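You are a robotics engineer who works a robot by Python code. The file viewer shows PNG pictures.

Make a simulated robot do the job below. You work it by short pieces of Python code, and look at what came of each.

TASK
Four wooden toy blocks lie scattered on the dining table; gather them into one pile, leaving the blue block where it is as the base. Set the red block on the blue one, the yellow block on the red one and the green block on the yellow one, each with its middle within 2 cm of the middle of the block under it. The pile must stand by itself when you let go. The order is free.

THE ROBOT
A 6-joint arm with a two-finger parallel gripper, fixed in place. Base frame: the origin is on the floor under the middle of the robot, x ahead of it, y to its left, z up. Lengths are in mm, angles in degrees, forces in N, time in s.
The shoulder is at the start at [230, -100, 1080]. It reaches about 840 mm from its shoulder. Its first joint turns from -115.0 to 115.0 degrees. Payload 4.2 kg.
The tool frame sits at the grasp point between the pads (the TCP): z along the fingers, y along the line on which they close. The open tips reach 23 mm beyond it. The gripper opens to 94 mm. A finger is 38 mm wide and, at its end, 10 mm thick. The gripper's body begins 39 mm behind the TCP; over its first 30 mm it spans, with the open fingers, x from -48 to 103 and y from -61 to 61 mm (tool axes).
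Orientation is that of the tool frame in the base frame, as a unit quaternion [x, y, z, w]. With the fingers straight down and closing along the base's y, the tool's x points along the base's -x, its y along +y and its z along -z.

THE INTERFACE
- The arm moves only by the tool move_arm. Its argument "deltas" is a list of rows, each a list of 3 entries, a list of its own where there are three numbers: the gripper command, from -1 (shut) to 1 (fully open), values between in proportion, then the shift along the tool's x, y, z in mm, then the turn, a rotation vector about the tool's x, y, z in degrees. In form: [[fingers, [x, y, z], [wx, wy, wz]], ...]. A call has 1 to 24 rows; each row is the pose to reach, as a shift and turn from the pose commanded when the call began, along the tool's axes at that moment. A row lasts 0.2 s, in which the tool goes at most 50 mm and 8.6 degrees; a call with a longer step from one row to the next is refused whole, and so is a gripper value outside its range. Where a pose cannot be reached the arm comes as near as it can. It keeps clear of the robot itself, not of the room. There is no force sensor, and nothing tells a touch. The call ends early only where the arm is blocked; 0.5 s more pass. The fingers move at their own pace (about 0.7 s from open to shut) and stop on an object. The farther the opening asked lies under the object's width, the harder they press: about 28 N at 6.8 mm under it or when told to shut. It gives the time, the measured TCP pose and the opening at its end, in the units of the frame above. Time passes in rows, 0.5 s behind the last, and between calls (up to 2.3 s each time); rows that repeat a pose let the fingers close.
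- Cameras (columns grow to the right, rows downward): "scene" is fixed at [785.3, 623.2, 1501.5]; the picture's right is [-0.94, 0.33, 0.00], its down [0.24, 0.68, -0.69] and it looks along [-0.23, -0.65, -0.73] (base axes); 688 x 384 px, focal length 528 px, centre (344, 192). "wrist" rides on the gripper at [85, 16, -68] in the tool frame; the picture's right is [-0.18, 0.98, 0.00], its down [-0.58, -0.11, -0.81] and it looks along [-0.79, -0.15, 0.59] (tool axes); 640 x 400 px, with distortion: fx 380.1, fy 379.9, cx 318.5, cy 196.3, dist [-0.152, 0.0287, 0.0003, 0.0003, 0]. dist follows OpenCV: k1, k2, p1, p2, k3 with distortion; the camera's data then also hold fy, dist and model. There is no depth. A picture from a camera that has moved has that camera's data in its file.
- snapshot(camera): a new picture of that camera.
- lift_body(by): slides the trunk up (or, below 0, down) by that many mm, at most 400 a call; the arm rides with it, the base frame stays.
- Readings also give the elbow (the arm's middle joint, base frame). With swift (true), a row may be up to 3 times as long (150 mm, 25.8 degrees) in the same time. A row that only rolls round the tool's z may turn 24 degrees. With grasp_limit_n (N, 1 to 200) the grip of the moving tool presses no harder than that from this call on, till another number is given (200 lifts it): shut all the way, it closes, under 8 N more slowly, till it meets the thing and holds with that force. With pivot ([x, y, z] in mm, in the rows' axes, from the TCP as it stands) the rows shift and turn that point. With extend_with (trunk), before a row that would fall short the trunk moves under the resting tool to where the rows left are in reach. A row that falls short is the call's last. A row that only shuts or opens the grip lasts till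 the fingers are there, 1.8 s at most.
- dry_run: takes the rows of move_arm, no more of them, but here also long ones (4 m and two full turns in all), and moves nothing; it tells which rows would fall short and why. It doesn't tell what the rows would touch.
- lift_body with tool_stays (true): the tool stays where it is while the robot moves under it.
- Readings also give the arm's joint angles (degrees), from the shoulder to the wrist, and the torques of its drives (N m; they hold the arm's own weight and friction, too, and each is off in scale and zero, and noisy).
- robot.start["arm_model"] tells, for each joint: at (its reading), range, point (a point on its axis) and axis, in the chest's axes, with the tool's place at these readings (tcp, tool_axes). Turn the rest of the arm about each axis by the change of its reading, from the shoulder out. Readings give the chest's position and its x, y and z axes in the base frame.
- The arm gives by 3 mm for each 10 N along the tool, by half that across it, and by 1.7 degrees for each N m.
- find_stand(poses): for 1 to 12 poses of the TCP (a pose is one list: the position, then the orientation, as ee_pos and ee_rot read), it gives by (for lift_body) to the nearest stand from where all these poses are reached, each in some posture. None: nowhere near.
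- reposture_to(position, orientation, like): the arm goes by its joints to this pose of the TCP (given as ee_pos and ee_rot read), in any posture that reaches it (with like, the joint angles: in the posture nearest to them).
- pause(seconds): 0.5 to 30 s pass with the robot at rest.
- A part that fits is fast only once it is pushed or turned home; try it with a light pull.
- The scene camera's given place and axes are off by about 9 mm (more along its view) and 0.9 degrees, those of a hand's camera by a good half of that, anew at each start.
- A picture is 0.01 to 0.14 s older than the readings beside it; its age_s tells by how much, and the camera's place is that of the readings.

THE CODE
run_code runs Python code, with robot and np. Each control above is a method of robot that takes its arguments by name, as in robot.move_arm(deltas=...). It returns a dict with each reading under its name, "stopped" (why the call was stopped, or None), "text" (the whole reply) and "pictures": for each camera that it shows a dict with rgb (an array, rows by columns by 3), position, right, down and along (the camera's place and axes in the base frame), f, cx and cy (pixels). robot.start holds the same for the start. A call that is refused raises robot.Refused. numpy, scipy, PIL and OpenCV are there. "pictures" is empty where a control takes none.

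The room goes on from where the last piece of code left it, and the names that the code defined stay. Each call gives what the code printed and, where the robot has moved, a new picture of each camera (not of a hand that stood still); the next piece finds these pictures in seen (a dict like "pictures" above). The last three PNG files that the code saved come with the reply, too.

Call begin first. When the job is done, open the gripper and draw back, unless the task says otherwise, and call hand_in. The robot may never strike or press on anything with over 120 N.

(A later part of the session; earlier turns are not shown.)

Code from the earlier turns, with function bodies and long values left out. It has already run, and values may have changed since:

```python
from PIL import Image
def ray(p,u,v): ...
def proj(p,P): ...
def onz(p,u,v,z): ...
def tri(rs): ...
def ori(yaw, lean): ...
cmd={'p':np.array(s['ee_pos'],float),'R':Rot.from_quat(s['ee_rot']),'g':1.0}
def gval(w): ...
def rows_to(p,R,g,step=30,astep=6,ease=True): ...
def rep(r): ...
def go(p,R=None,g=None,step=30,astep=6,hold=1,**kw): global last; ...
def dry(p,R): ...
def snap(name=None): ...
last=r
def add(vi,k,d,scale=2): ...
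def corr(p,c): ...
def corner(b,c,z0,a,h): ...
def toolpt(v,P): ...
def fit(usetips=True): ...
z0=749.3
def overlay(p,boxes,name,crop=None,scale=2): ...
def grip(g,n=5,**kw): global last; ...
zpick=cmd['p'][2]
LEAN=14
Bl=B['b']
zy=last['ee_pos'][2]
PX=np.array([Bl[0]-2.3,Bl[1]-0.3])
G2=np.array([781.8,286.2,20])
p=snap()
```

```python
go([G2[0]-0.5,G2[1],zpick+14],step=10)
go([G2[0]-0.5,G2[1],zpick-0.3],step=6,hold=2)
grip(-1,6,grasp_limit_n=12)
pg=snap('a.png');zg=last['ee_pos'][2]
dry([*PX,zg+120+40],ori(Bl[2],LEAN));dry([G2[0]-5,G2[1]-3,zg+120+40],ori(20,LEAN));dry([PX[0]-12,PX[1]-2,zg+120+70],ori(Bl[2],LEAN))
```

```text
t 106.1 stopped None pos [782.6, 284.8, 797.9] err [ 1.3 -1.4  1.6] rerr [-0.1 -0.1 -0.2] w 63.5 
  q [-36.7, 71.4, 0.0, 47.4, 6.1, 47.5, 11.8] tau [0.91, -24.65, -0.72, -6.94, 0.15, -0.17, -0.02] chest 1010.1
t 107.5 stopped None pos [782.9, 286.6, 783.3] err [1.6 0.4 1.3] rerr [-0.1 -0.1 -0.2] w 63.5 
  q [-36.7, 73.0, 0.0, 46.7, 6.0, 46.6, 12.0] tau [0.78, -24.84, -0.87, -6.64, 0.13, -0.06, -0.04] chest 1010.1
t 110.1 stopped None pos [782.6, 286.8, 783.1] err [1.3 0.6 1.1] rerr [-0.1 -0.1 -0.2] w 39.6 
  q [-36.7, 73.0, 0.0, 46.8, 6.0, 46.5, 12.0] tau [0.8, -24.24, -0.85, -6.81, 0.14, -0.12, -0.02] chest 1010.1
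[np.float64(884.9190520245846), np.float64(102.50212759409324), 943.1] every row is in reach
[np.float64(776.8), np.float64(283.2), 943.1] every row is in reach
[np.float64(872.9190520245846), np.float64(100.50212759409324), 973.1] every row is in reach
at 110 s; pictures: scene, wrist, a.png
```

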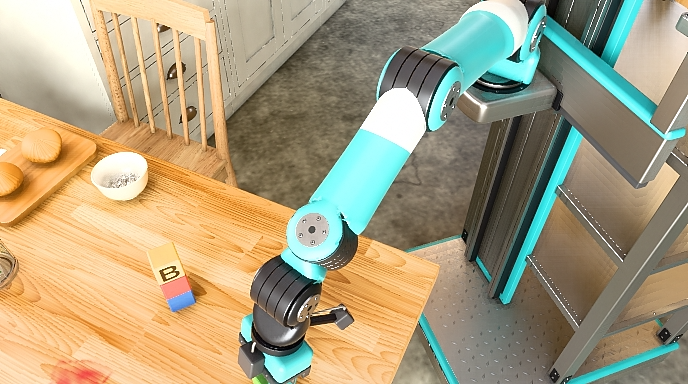

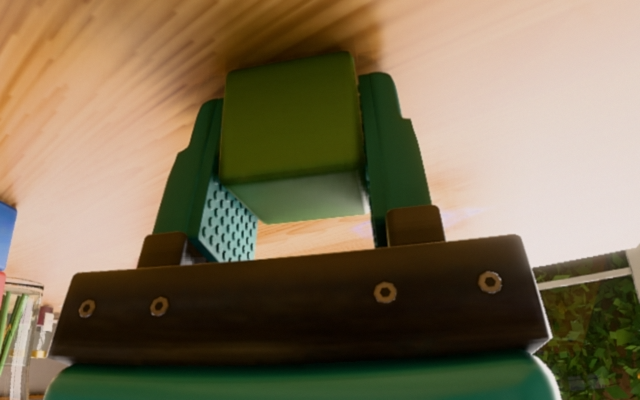

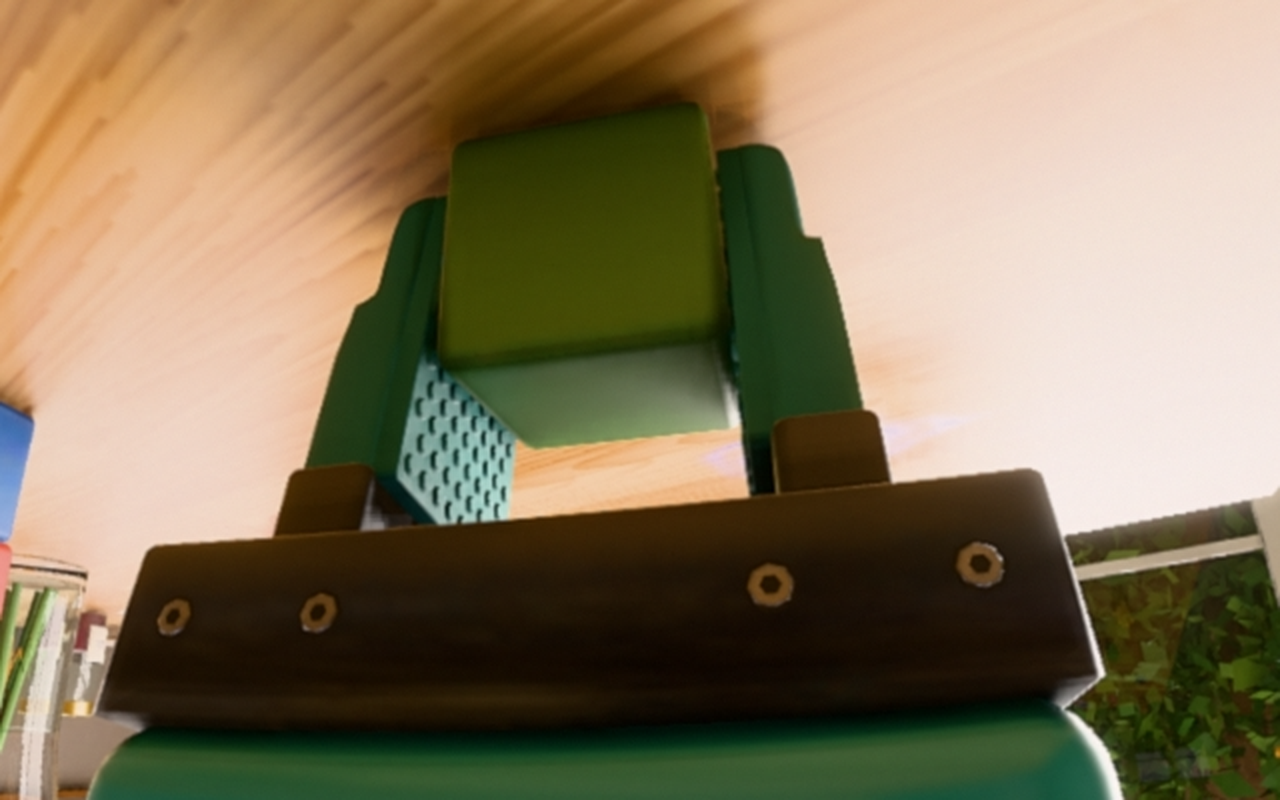

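```python
go([G2[0]-5,G2[1]-3,zg+120+40],step=24)
PG=np.array([Bl[0]-2.0,Bl[1]])
go([*PG,zg+120+40],ori(Bl[2],LEAN),step=22)
go([*PG,zg+120+12],step=9,hold=2)
p=snap();overlay(p,[(Bl,z0+79.5)],'a.png')
go([*PG,zg+120+3],step=3,hold=2)
snap('b.png')
```

```text
t 112.7 stopped None pos [777.8, 283.5, 943.8] err [1.  0.3 0.7] rerr [ 0.  -0.1 -0. ] w 39.6 
  q [-37.1, 59.2, 0.0, 45.2, 8.9, 61.8, 8.9] tau [0.76, -23.39, -0.92, -7.21, 0.18, -0.19, -0.04] chest 1010.1
t 115.9 stopped None pos [885.2, 103.7, 944.1] err [-0.   0.9  1. ] rerr [0.  0.2 0.1] w 39.6 
  q [-18.4, 64.9, 0.0, 33.4, 5.7, 67.9, 3.9] tau [1.44, -24.3, -0.78, -7.01, 0.12, -0.18, -0.07] chest 1010.1
t 117.6 stopped None pos [885.5, 100.9, 916.1] err [ 0.3 -1.9  1. ] rerr [0.  0.2 0.1] w 39.6 
  q [-18.1, 65.7, 0.0, 36.8, 4.7, 63.7, 4.7] tau [1.05, -24.26, -0.79, -7.62, 0.01, -0.14, -0.01] chest 1010.1
t 119.1 stopped None pos [886.0, 103.1, 907.2] err [0.8 0.3 1.1] rerr [0.  0.2 0.1] w 39.6 
  q [-18.2, 66.5, 0.0, 37.1, 4.6, 62.7, 4.9] tau [0.89, -24.82, -0.81, -7.45, 0.05, -0.08, -0.02] chest 1010.1
at 119 s; pictures: scene, wrist, a.png, b.png
```

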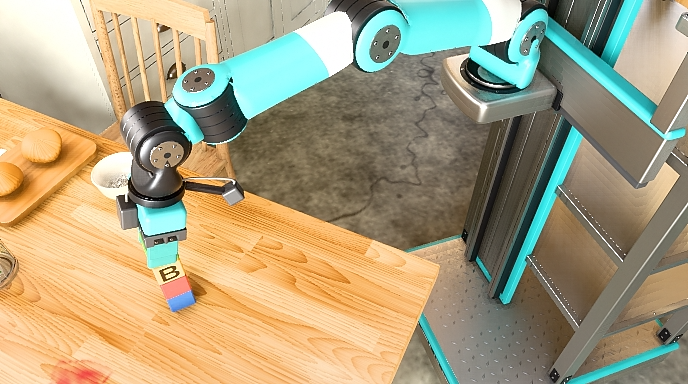

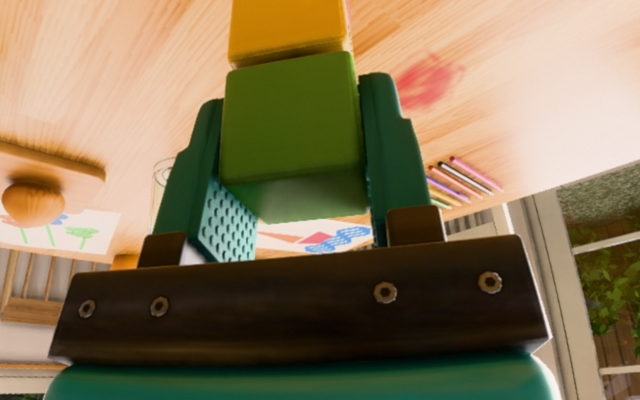

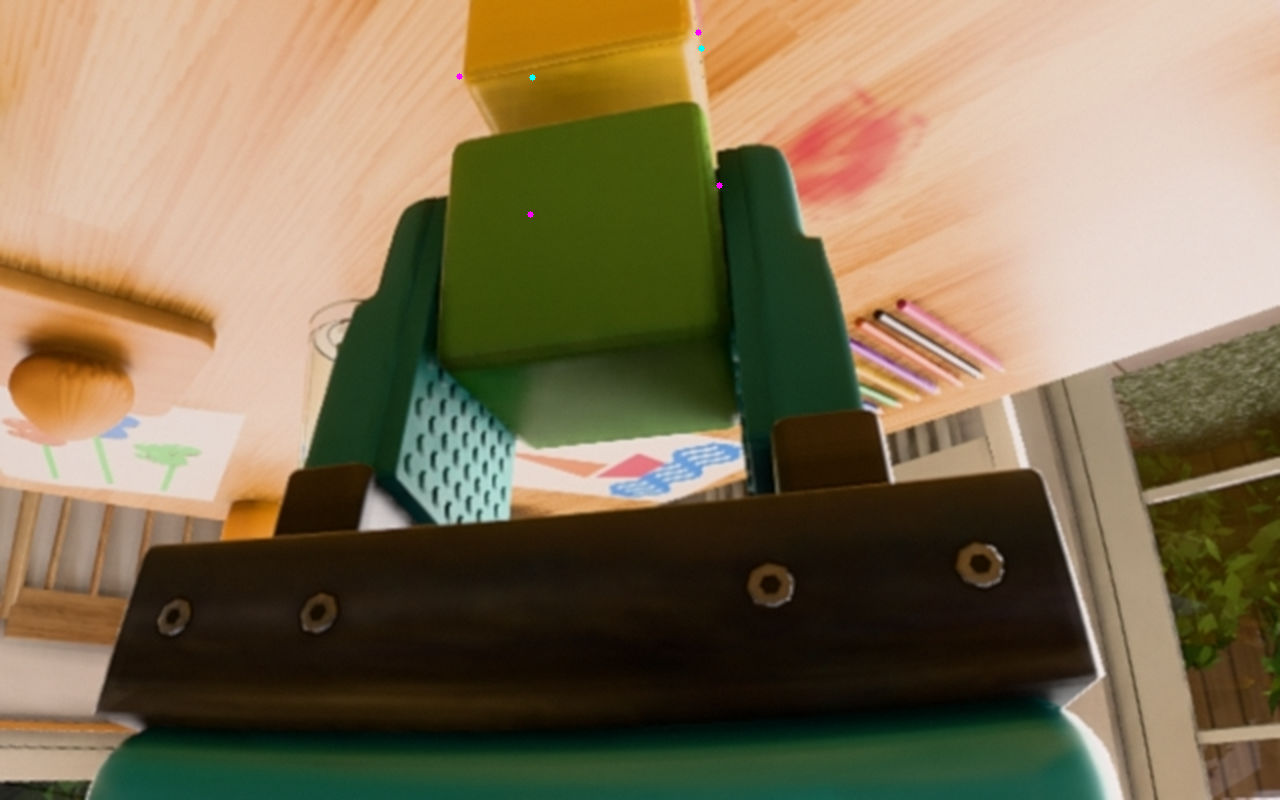

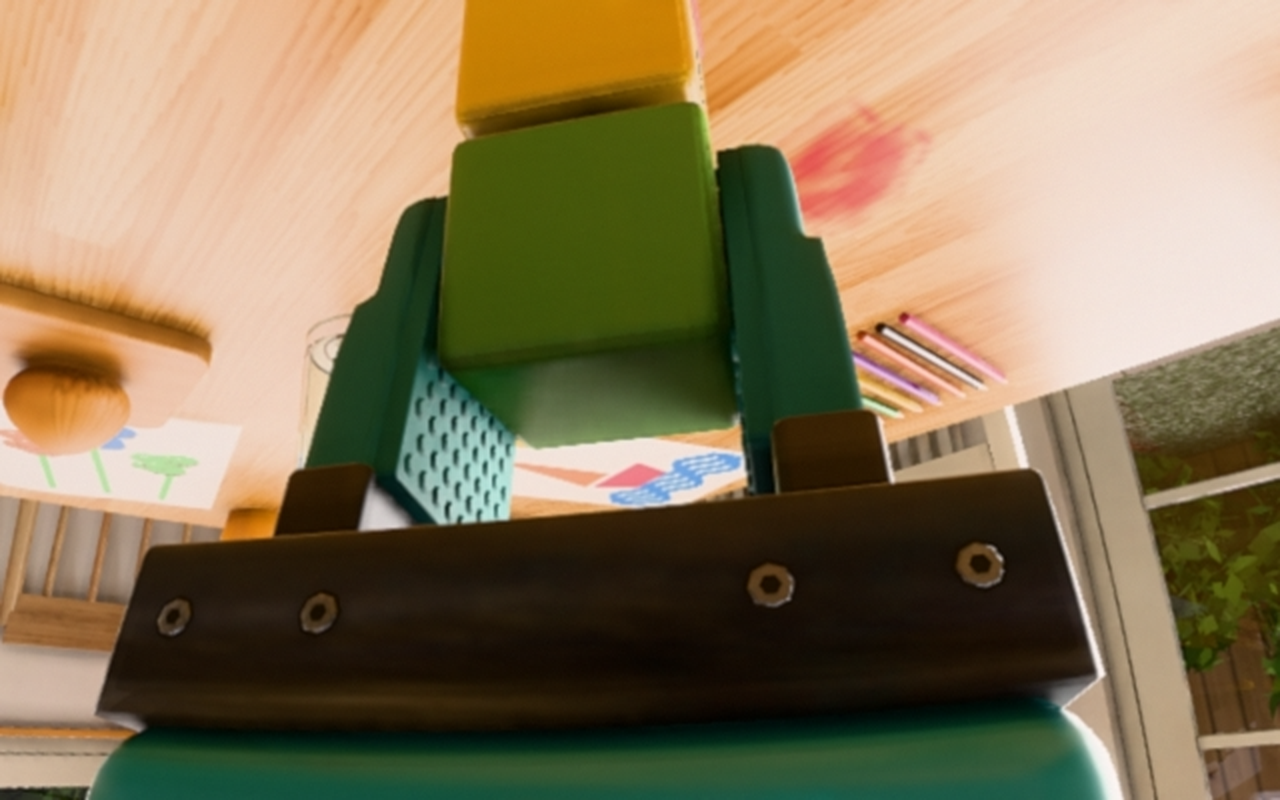

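```python
go([*PG,zg+120-1.5],step=2,hold=2)
snap('a.png')
```

```text
t 120.6 stopped None pos [885.9, 102.0, 903.5] err [ 0.7 -0.8  1.9] rerr [0.  0.2 0.1] w 39.6 
  q [-18.1, 66.2, 0.0, 38.3, 4.4, 61.7, 5.0] tau [0.93, -24.23, -0.77, -7.36, 0.16, 0.02, -0.04] chest 1010.1
at 121 s; pictures: scene, wrist, a.png
```

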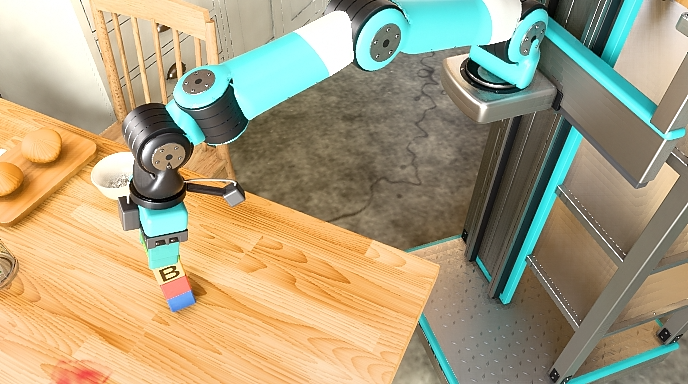

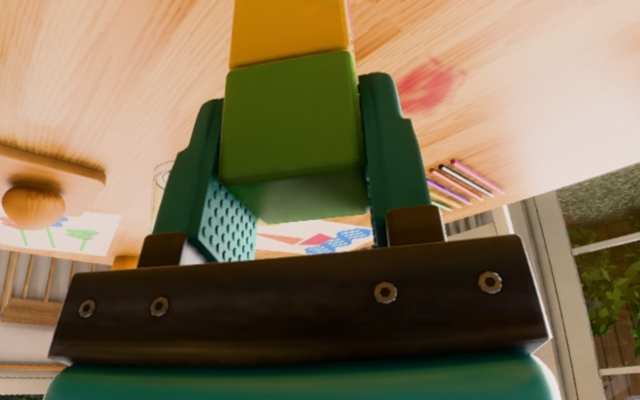

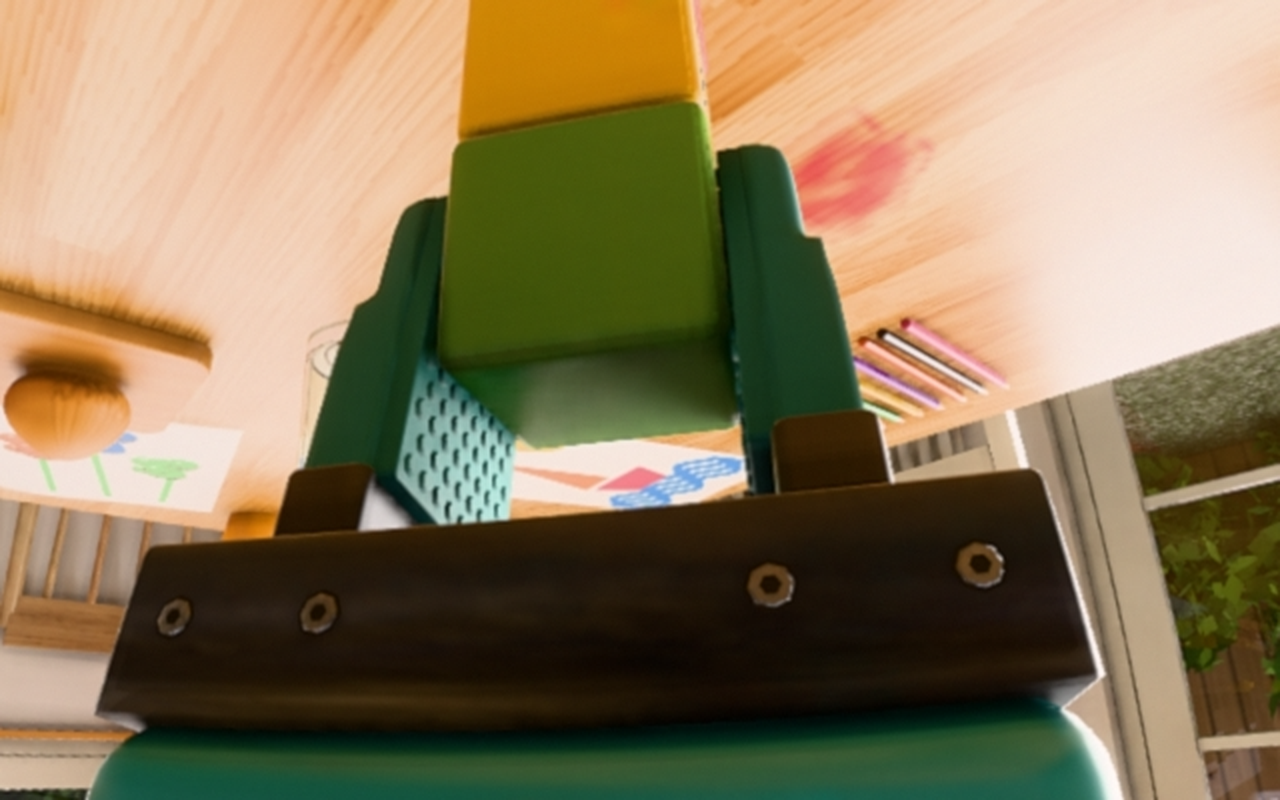

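```python
grip(gval(43.5),4);grip(gval(47.5),3);grip(gval(52),3);grip(gval(64),3);grip(1,3);snap('a.png')
go(cmd['p']+[-14,-2,65],step=14)
go([700,90,975],ori(8,0),step=25,hold=2)
robot.pause(seconds=3)
pA=snap('b.png')
sp=robot.snapshot(camera='scene')['pictures']['scene'];Image.fromarray(sp['rgb']).crop((110,200,230,320)).resize((960,960),Image.LANCZOS).save('c.png')
```

```text
t 121.6 stopped None pos [886.3, 102.1, 903.3] err [ 1.1 -0.7  1.7] rerr [0.  0.2 0.1] w 43.3 
  q [-18.1, 66.4, 0.0, 38.0, 4.4, 61.8, 5.0] tau [0.92, -24.55, -0.96, -7.32, 0.04, -0.09, -0.02] chest 1010.1
t 122.6 stopped None pos [886.3, 102.1, 903.2] err [ 1.1 -0.7  1.6] rerr [0.  0.2 0.1] w 47.2 
  q [-18.1, 66.4, 0.0, 38.0, 4.4, 61.8, 5.0] tau [0.87, -24.52, -0.81, -7.3, 0.06, -0.12, -0.02] chest 1010.1
t 123.6 stopped None pos [886.4, 102.1, 903.0] err [ 1.2 -0.7  1.4] rerr [0.  0.2 0.1] w 52.1 
  q [-18.1, 66.5, 0.0, 37.9, 4.4, 61.9, 5.0] tau [0.86, -24.39, -0.88, -7.32, 0.07, -0.11, -0.03] chest 1010.1
t 124.6 stopped None pos [886.7, 102.3, 901.8] err [ 1.5 -0.5  0.2] rerr [0.  0.2 0.1] w 63.8 
  q [-18.1, 66.5, 0.0, 37.9, 4.4, 61.9, 5.0] tau [0.8, -24.34, -0.82, -7.29, 0.06, -0.08, -0.03] chest 1010.1
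t 125.6 stopped None pos [886.7, 102.3, 901.6] err [ 1.5 -0.5  0. ] rerr [0.  0.2 0.1] w 94.1 
  q [-18.1, 66.5, 0.0, 37.8, 4.4, 61.9, 5.0] tau [0.91, -24.3, -0.87, -7.28, 0.05, -0.1, -0.03] chest 1010.1
t 127.5 stopped None pos [872.6, 101.0, 966.9] err [1.4 0.2 0.3] rerr [0.  0.2 0.1] w 94.1 
  q [-18.5, 59.4, 0.0, 40.3, 5.4, 66.5, 4.2] tau [1.19, -23.11, -0.78, -7.07, -0.03, -0.16, 0.03] chest 1010.1
t 130.2 stopped None pos [701.6, 90.7, 976.4] err [1.6 0.7 1.4] rerr [ 0.  -0.1  0. ] w 94.1 
  q [-22.0, 33.3, 0.0, 87.5, 0.0, 59.0, 13.9] tau [1.03, -17.47, -0.8, -6.78, -0.01, 0.25, -0.01] chest 1010.1
at 133 s; pictures: scene, wrist, a.png, b.png, c.png
```

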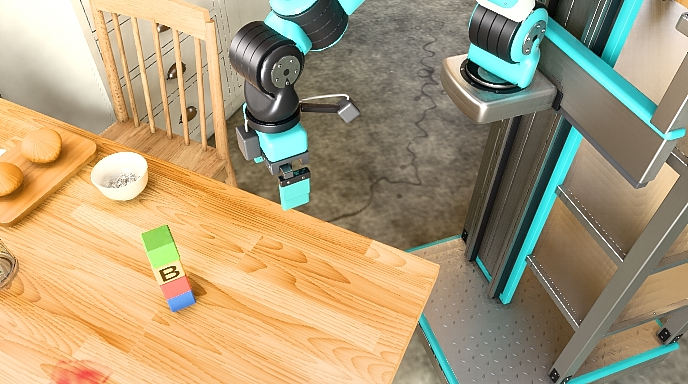

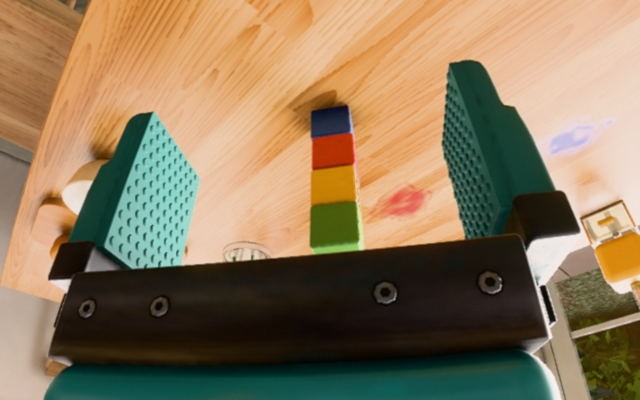

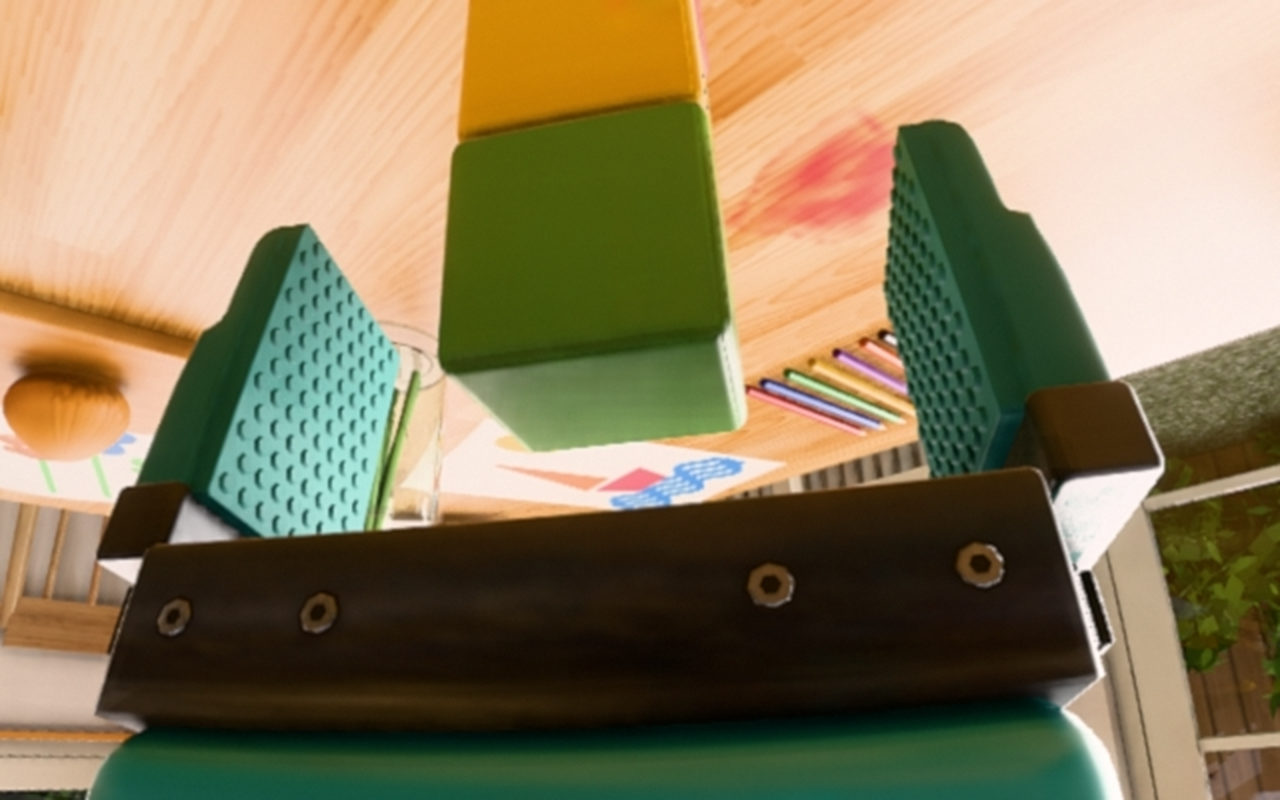

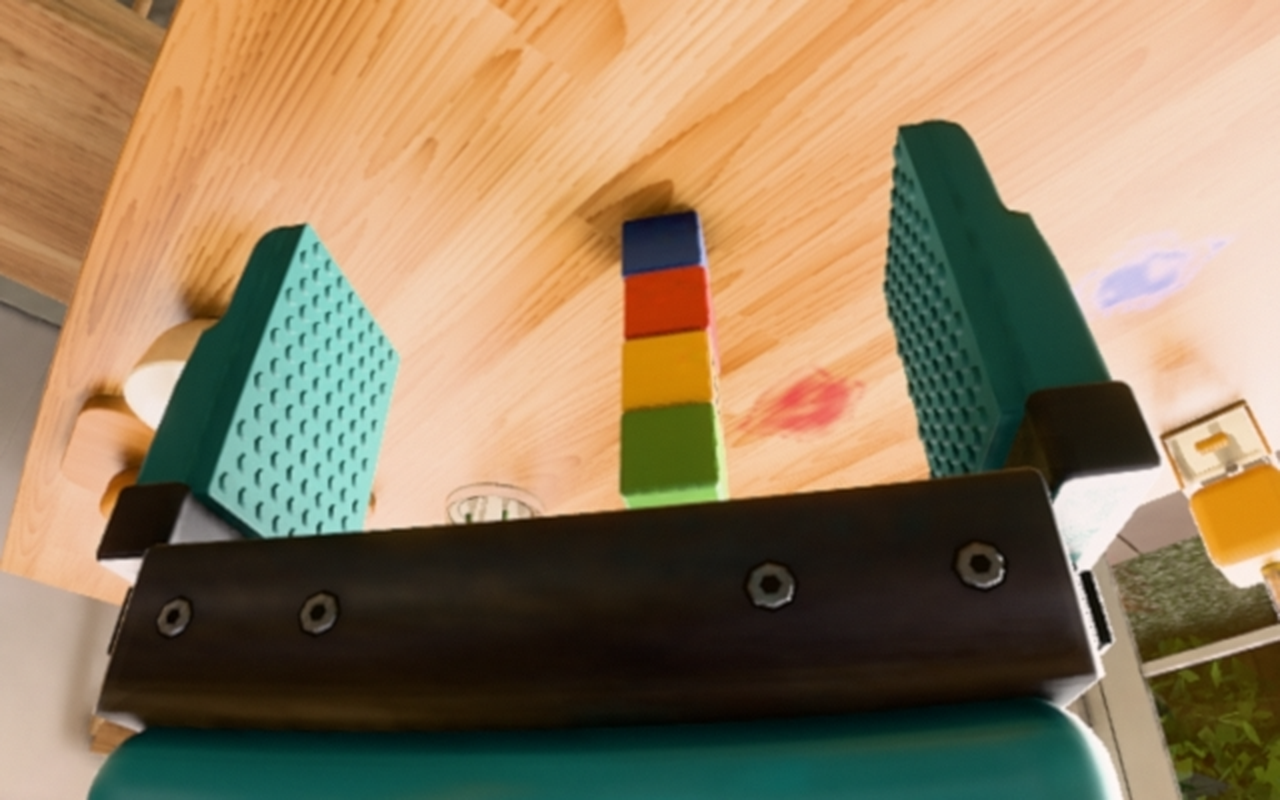

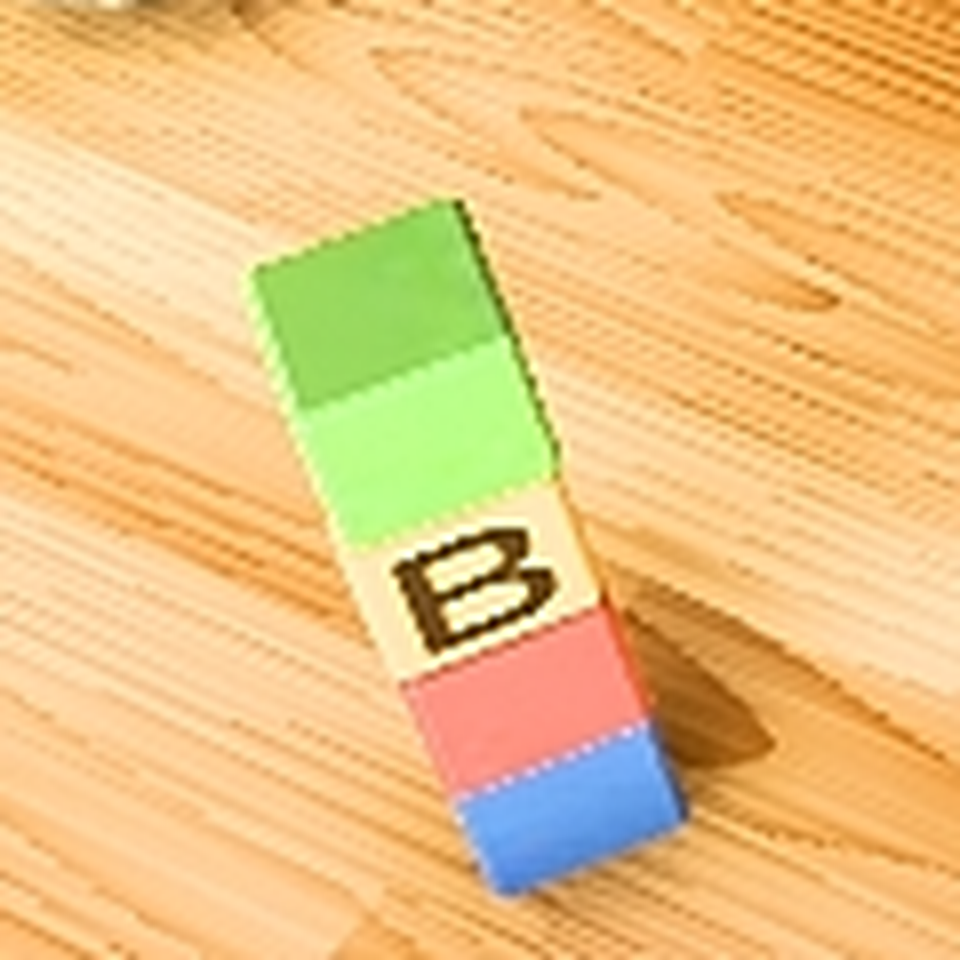

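Request:
hand_in()

```text
Handed in.
```

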